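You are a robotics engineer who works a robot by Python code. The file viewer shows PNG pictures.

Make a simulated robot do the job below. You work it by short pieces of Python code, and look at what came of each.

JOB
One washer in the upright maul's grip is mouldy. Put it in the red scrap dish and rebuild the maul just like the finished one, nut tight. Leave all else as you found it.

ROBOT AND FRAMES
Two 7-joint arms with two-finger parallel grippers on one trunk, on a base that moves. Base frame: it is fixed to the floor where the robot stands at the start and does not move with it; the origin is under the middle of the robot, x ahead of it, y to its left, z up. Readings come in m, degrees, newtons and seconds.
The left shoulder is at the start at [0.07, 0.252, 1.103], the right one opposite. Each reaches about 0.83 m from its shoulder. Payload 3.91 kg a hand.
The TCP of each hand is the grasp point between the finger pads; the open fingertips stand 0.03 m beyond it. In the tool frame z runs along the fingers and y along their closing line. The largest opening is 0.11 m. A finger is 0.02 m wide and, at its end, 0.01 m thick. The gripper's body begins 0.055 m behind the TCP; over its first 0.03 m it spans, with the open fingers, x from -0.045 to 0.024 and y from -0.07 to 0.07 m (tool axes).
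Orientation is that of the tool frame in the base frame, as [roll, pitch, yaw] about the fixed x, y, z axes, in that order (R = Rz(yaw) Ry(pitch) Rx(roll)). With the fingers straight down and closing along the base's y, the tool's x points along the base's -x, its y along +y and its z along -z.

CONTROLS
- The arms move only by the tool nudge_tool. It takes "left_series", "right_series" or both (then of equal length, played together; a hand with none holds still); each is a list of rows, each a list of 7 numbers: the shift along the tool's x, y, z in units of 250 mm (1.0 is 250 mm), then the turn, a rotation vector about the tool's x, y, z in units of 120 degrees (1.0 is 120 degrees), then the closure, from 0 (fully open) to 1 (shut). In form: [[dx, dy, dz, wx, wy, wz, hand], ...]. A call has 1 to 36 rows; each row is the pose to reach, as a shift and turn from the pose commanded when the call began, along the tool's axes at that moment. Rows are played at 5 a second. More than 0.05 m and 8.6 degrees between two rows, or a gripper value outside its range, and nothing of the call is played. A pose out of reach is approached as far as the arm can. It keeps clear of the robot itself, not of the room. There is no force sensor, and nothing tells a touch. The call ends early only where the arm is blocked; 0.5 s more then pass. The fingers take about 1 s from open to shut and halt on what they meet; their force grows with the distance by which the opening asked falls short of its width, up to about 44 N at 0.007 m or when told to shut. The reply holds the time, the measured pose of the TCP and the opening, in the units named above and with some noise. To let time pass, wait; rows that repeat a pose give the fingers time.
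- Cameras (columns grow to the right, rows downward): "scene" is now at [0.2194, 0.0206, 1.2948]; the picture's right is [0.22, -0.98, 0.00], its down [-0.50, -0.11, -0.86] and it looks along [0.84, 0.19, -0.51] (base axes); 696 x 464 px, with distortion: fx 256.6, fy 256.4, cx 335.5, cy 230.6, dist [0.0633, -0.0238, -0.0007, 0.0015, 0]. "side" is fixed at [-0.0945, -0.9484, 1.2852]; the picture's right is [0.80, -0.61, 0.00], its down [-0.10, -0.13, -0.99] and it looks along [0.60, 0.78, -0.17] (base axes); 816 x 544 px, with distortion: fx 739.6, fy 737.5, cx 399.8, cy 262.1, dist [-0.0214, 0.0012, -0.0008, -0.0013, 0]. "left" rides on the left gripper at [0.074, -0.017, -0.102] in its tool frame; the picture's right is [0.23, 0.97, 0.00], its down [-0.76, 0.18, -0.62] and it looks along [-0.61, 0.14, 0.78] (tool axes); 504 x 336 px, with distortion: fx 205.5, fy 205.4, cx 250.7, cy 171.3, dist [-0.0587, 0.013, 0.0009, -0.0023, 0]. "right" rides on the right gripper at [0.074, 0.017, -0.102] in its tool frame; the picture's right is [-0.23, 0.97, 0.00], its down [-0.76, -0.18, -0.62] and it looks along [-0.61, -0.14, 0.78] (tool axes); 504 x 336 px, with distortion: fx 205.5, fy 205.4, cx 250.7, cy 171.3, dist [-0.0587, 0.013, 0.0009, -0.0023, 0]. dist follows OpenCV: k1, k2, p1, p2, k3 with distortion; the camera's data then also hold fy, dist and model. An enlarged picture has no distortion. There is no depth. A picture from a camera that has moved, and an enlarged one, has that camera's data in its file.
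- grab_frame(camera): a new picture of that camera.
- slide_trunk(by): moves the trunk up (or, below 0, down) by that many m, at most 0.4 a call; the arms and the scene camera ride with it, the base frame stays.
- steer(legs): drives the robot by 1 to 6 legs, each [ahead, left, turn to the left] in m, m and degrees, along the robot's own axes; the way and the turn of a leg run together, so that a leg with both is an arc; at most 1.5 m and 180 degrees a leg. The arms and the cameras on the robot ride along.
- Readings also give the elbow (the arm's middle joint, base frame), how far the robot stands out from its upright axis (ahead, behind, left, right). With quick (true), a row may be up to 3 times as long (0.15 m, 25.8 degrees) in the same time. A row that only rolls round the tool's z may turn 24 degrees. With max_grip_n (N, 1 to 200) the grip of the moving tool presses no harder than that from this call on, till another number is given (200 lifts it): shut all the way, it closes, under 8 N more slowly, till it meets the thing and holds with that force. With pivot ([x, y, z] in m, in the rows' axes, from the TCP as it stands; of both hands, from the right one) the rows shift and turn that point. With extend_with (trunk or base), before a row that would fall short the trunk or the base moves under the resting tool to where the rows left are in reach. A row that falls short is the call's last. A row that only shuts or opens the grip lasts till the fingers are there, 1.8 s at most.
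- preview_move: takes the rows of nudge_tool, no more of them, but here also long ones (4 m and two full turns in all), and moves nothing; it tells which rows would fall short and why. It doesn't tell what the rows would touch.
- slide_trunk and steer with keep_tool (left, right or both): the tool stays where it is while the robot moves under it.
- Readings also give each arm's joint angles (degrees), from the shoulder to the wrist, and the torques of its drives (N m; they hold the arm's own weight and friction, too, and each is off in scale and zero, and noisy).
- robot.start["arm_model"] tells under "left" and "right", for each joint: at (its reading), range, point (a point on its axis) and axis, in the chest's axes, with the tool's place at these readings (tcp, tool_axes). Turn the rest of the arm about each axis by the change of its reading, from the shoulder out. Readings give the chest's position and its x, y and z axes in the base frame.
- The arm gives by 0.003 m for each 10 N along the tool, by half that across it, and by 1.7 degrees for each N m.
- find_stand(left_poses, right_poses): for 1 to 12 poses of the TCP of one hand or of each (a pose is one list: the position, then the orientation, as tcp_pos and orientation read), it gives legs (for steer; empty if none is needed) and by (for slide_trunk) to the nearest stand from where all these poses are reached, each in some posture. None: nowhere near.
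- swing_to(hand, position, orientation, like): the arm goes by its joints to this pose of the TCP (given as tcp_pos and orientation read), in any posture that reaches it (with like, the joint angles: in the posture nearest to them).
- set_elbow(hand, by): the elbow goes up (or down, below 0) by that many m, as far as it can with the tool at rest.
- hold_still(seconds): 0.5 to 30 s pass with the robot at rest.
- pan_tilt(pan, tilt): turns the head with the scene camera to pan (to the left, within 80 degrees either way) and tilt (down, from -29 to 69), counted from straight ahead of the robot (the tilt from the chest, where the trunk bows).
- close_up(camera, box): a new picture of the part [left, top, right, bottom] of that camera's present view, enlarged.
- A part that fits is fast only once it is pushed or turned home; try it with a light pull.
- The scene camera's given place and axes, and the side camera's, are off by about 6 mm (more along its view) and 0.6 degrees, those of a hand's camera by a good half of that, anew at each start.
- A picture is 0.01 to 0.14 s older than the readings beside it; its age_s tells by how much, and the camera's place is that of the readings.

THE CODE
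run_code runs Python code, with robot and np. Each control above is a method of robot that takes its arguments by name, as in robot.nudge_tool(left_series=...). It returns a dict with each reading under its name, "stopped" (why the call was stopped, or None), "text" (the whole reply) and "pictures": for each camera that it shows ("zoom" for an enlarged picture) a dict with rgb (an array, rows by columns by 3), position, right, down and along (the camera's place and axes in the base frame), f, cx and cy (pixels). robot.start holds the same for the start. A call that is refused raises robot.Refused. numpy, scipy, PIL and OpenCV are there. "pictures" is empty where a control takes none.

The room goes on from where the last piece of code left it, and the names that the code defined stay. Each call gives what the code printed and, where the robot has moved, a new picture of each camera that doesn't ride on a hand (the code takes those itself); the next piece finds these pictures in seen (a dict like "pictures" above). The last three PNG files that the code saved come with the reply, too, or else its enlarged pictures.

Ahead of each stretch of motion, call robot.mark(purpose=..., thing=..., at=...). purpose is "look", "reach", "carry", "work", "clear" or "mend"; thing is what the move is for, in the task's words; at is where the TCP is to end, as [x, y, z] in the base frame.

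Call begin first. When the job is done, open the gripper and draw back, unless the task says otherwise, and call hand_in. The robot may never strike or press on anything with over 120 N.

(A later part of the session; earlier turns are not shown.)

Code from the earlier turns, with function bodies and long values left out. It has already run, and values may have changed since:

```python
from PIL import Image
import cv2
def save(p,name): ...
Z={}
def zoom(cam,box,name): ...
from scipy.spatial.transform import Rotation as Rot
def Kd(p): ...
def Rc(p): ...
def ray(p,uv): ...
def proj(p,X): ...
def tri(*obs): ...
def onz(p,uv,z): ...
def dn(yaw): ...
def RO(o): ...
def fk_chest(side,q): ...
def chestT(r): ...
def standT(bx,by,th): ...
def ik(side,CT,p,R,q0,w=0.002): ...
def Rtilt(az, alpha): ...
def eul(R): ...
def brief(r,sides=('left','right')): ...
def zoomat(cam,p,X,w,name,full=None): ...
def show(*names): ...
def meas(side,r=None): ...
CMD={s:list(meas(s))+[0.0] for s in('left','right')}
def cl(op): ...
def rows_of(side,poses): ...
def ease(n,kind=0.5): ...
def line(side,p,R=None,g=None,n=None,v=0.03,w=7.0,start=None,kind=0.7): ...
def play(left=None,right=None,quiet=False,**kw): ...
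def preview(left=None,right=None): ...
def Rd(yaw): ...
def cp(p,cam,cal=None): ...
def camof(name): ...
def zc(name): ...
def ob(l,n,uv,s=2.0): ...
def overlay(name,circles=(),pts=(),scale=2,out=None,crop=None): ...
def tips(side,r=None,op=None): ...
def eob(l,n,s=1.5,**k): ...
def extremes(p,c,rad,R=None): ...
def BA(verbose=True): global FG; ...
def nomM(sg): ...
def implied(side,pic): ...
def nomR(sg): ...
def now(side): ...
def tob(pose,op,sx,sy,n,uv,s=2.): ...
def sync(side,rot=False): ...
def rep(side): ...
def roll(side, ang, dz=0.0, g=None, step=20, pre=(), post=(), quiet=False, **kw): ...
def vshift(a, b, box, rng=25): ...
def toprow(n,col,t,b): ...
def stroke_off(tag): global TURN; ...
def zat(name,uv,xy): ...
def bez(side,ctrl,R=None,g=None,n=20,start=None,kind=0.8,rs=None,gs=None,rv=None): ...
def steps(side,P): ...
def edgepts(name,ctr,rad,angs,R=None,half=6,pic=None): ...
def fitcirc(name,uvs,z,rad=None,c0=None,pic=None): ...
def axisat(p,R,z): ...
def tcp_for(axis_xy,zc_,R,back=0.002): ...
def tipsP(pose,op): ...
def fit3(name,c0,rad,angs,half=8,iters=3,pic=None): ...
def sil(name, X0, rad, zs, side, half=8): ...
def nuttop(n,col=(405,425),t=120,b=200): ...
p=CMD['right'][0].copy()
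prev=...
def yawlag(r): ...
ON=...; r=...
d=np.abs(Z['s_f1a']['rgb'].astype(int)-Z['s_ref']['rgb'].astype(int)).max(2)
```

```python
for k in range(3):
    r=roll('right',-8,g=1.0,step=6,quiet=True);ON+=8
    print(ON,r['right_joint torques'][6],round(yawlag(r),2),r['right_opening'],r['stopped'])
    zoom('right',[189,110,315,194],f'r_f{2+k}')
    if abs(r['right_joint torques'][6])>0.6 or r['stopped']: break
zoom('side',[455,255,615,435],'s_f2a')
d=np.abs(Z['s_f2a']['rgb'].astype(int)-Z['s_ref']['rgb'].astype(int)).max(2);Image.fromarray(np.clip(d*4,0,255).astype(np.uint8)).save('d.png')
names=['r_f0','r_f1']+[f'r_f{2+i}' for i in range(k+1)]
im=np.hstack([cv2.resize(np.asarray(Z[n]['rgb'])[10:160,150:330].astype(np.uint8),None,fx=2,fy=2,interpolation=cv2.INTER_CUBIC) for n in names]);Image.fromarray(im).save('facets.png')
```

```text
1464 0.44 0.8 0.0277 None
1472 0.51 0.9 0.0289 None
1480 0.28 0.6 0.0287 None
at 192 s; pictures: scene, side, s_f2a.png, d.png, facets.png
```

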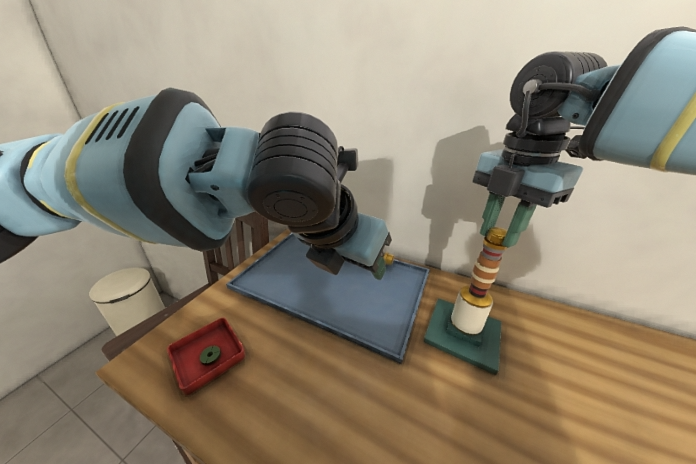

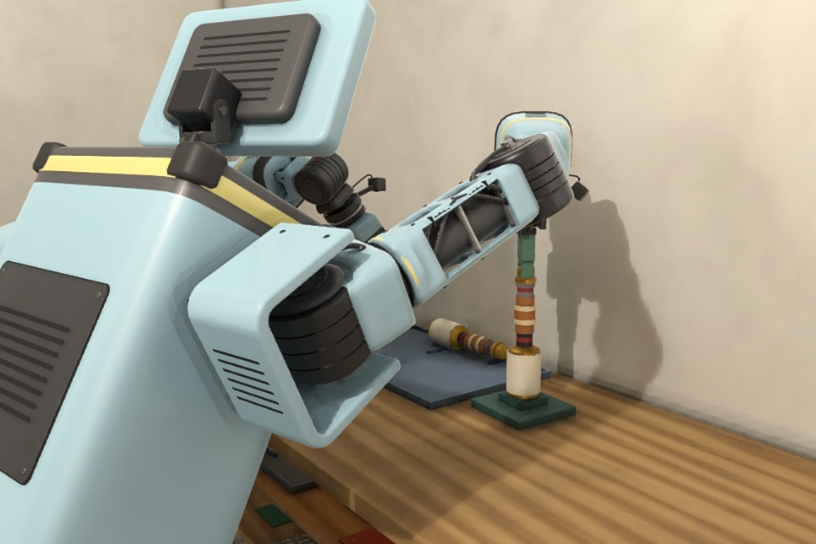

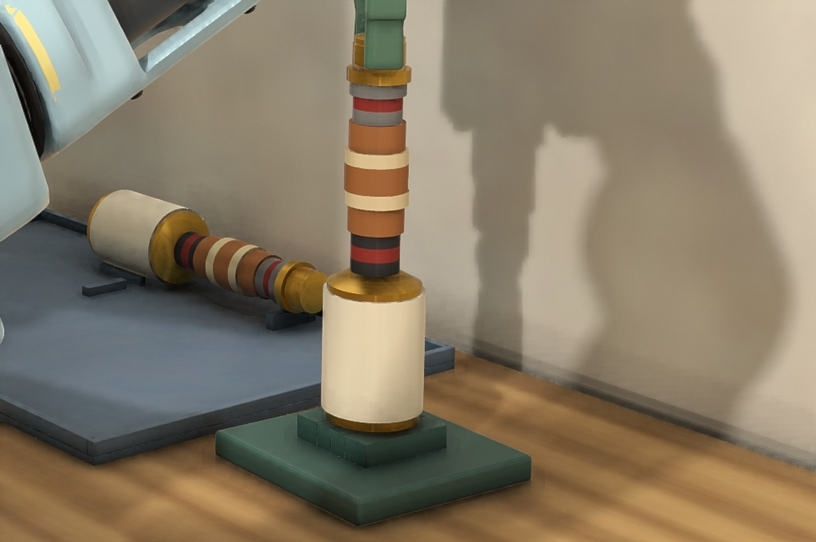

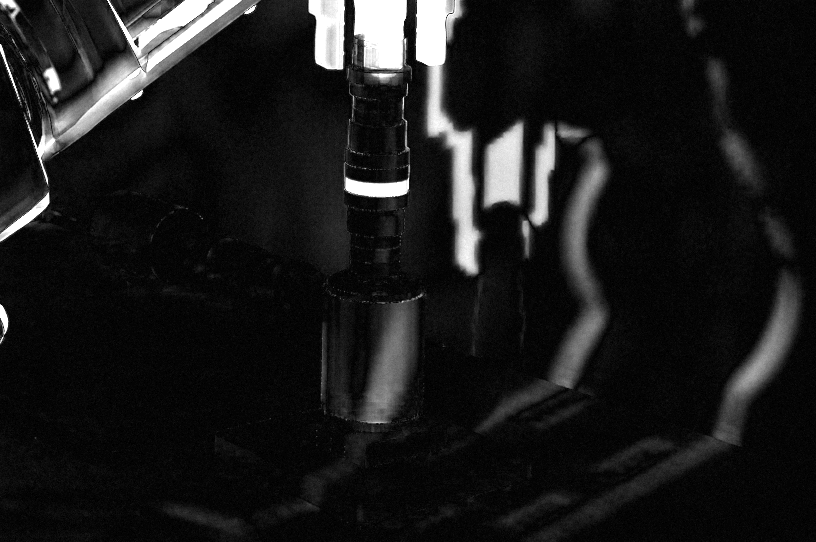

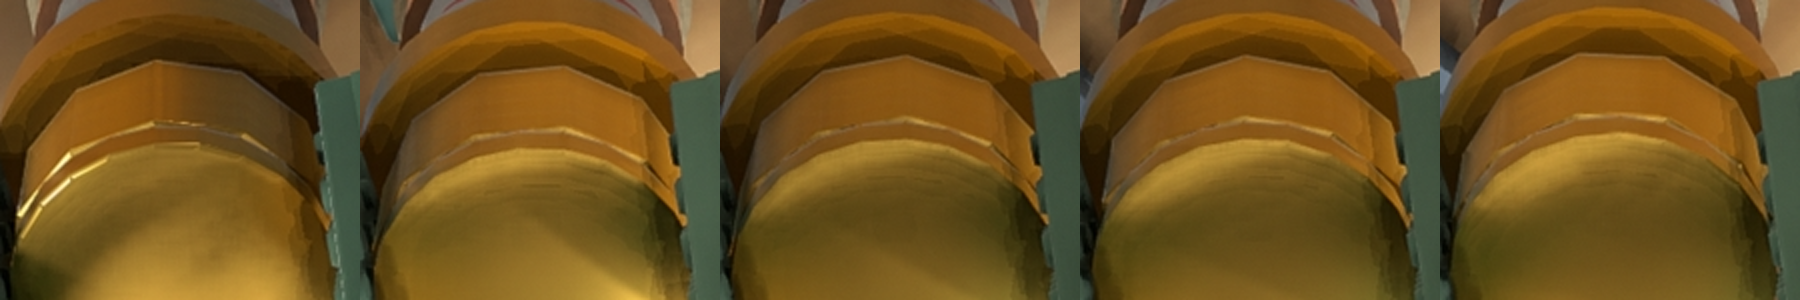

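```python
def vaz(name,uv,z,ctr_uv,zc_):
    p=zc(name);pp,RR=implied('right',Z[name]);V=onz(p,uv,z);Cn=onz(p,ctr_uv,zc_);d=RR.T@(V-Cn);return round(float(np.degrees(np.arctan2(d[1],d[0]))),1)
print('before grip',vaz('r3_nut',(241,65.5),1.0585,(245,176),1.0742))
print('after 20 deg',vaz('r_t1',(233,78),1.0585,(235,189),1.0742))
print('after 160 deg',vaz('r_t2',(244,77),1.059,(247,189),1.0747))
zoom('scene',[455,200,545,260],'c_f5');show('r_t1','r_t2','c_f5')
```

```text
before grip 9.7
after 20 deg 11.1
after 160 deg 10.4
at 192 s; pictures: r_t1.png, r_t2.png, c_f5.png
```

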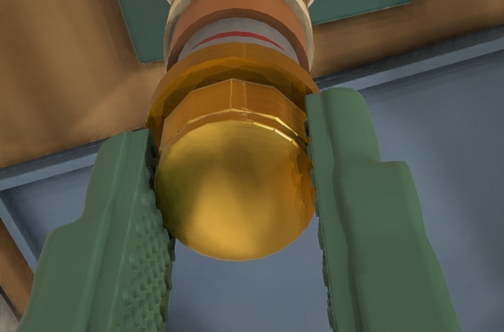

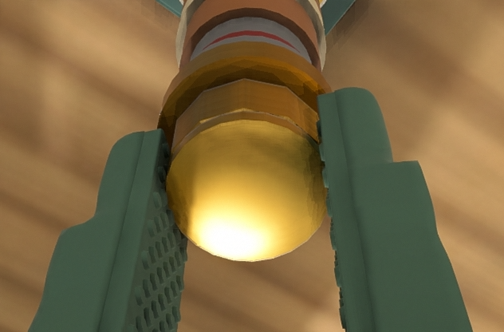

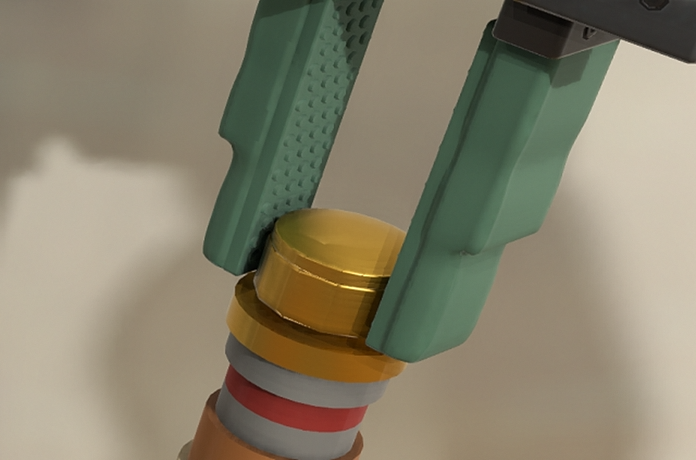

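```python
p=CMD['right'][0].copy();Rg=CMD['right'][1];end=np.array([0.70,-0.27,1.17])
robot.mark(purpose='clear',thing='nut',at=end.tolist())
P=[(p,Rg,0.55)]
P+=bez('right',[p+[0,0,0.05],p+[-0.01,-0.02,0.06],end],g=0.0,n=12,start=P[0],kind=0.85)
print(steps('right',P));r=play(right=P);brief(r)
zoom('side',[503,260,551,292],'s_nut_end')
zoom('side',[457,260,593,351],'s_up_end')
zoom('side',[455,255,615,435],'s_all_end')
Image.fromarray(np.hstack([np.asarray(Z['s_nut']['rgb'])[:,200:600],np.asarray(Z['s_nut_end']['rgb'])[:,200:600]]).astype(np.uint8)).save('cmp.png')
print('nut top',vshift('s_nut','s_nut_end',(350,100,430,135),6),'flange bottom',vshift('s_nut','s_nut_end',(350,370,430,400),6),'red',vshift('s_nut','s_nut_end',(350,440,430,530),6))
show('s_up_end','s_all_end')
```

```text
(np.float64(0.0286), np.float64(0.0))
right t 195.2 stop None p [ 0.7001 -0.2712  1.17  ] [179.9, -0.1, -38.9] err mm [ 0.1 -1.2  0. ] deg [-0.14 -0.01  0.1 ] open 0.108 
   q [162.8, 46.8, -108.2, 90.0, -61.0, 104.6, 93.9] tau [14.08, -5.49, 7.2, -3.5, 0.13, 0.11, -0.06] elbow [0.5085, -0.4949, 1.2692] chest [0.2057, -0.0781, 1.1147]
t 195.2 stopped None base [0.1527, -0.0886, 12.8] chest [0.2057, -0.0781, 1.1147]
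  left [0.6489, 0.0804, 1.0711] [179.8, -34.8, -9.8] open 0.0552 q [136.7, 31.2, -88.1, 113.4, 77.5, -76.9, -117.2] tau [16.94, -1.12, 8.26, -1.56, -0.57, 0.29, 0.02]
  right [0.7001, -0.2712, 1.17] [179.9, -0.1, -38.9] open 0.108 q [162.8, 46.8, -108.2, 90.0, -61.0, 104.6, 93.9] tau [14.08, -5.49, 7.2, -3.5, 0.13, 0.11, -0.06]
nut top 2.4 flange bottom -0.4 red -1.1
at 195 s; pictures: scene, side, cmp.png, s_up_end.png, s_all_end.png
```

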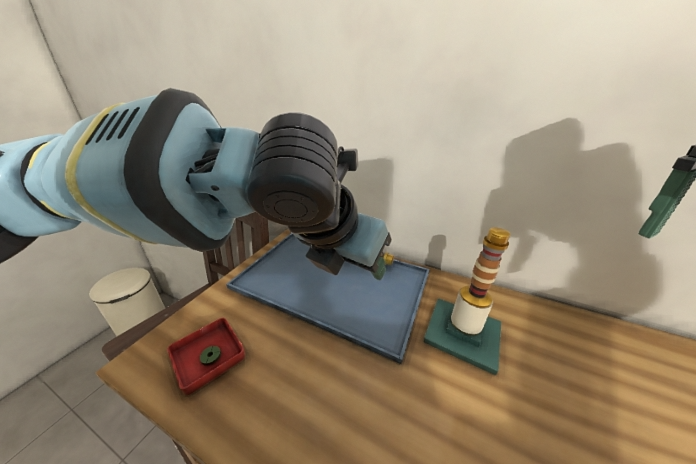

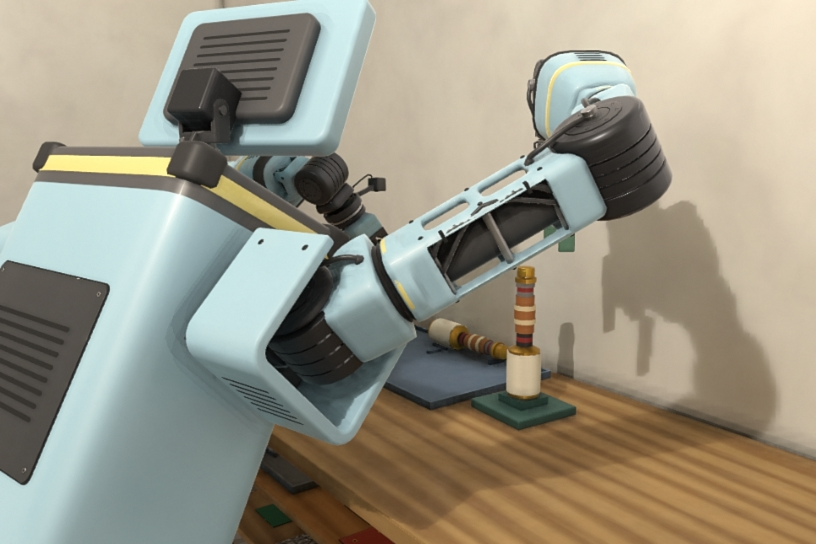

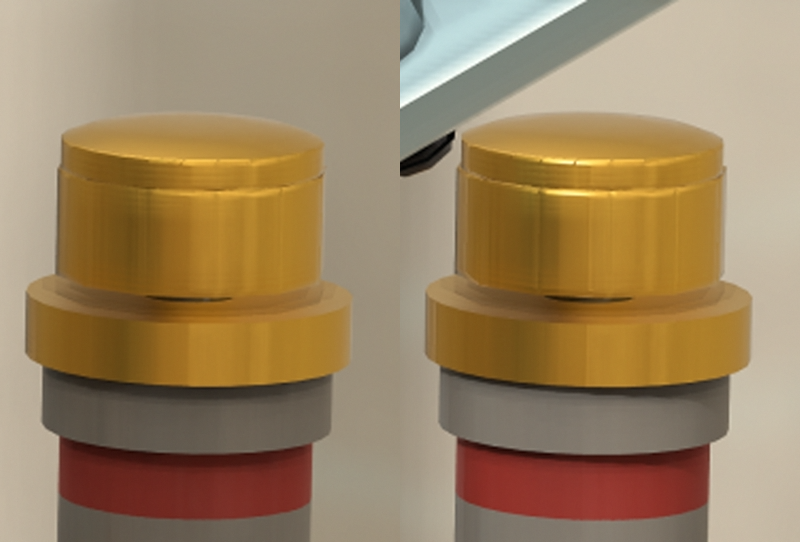

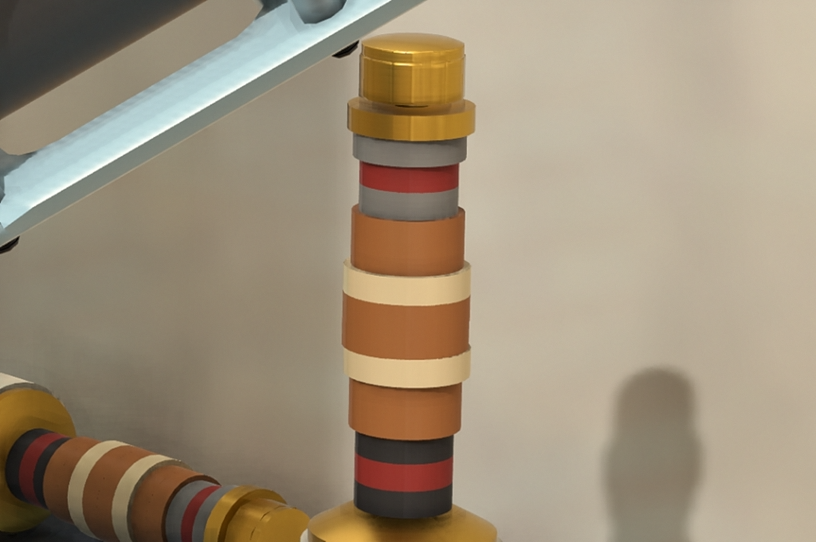

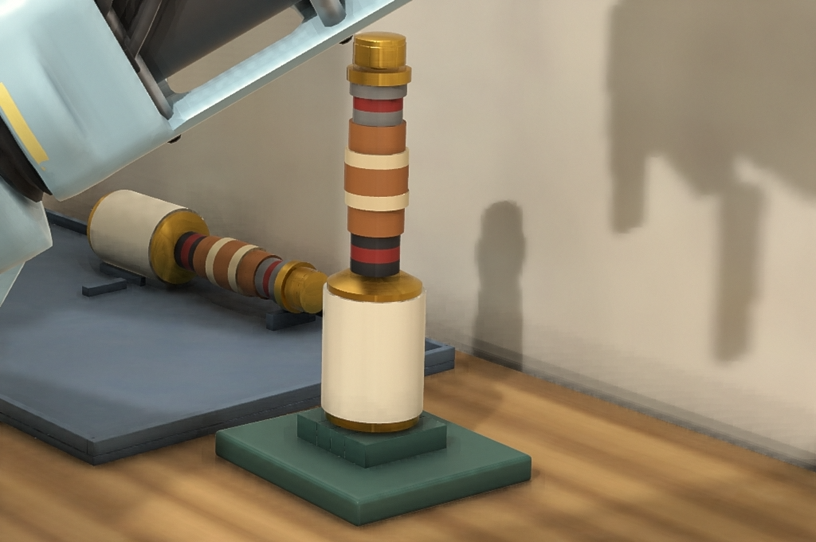

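```python
def prof(n,l,r_): return np.asarray(Z[n]['rgb']).astype(float)[:,l:r_].mean(1)
def cen(y,t,b,sg=1):
    v=sg*y[t:b];v=v-np.median(v);v=np.clip(v-0.4*v.max(),0,None);return round(float((v*np.arange(t,b)).sum()/v.sum()),2)
for n in('s_nut','s_nut_end'):
    y=prof(n,375,410);g=y[:,1];dg=np.gradient(g)
    print(n,'rim light',cen(g,148,172),'lower light',cen(g,180,200),'nut bottom',cen(dg,288,302,-1),'dark line',cen(g,290,308,-1),'flange bottom',cen(np.gradient(y[:,0]),376,396,-1))
zoom('scene',[160,310,260,400],'c_dish_end')
```

```text
s_nut rim light 160.63 lower light 193.36 nut bottom 297.2 dark line 299.42 flange bottom 386.1
s_nut_end rim light 161.84 lower light 193.23 nut bottom 297.26 dark line 299.64 flange bottom 386.33
at 195 s; pictures: c_dish_end.png
```

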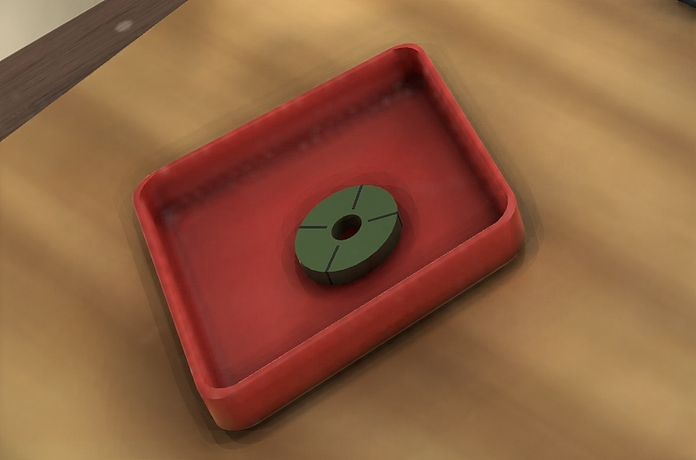

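Request:
hand_in()

```text
Handed in.
```

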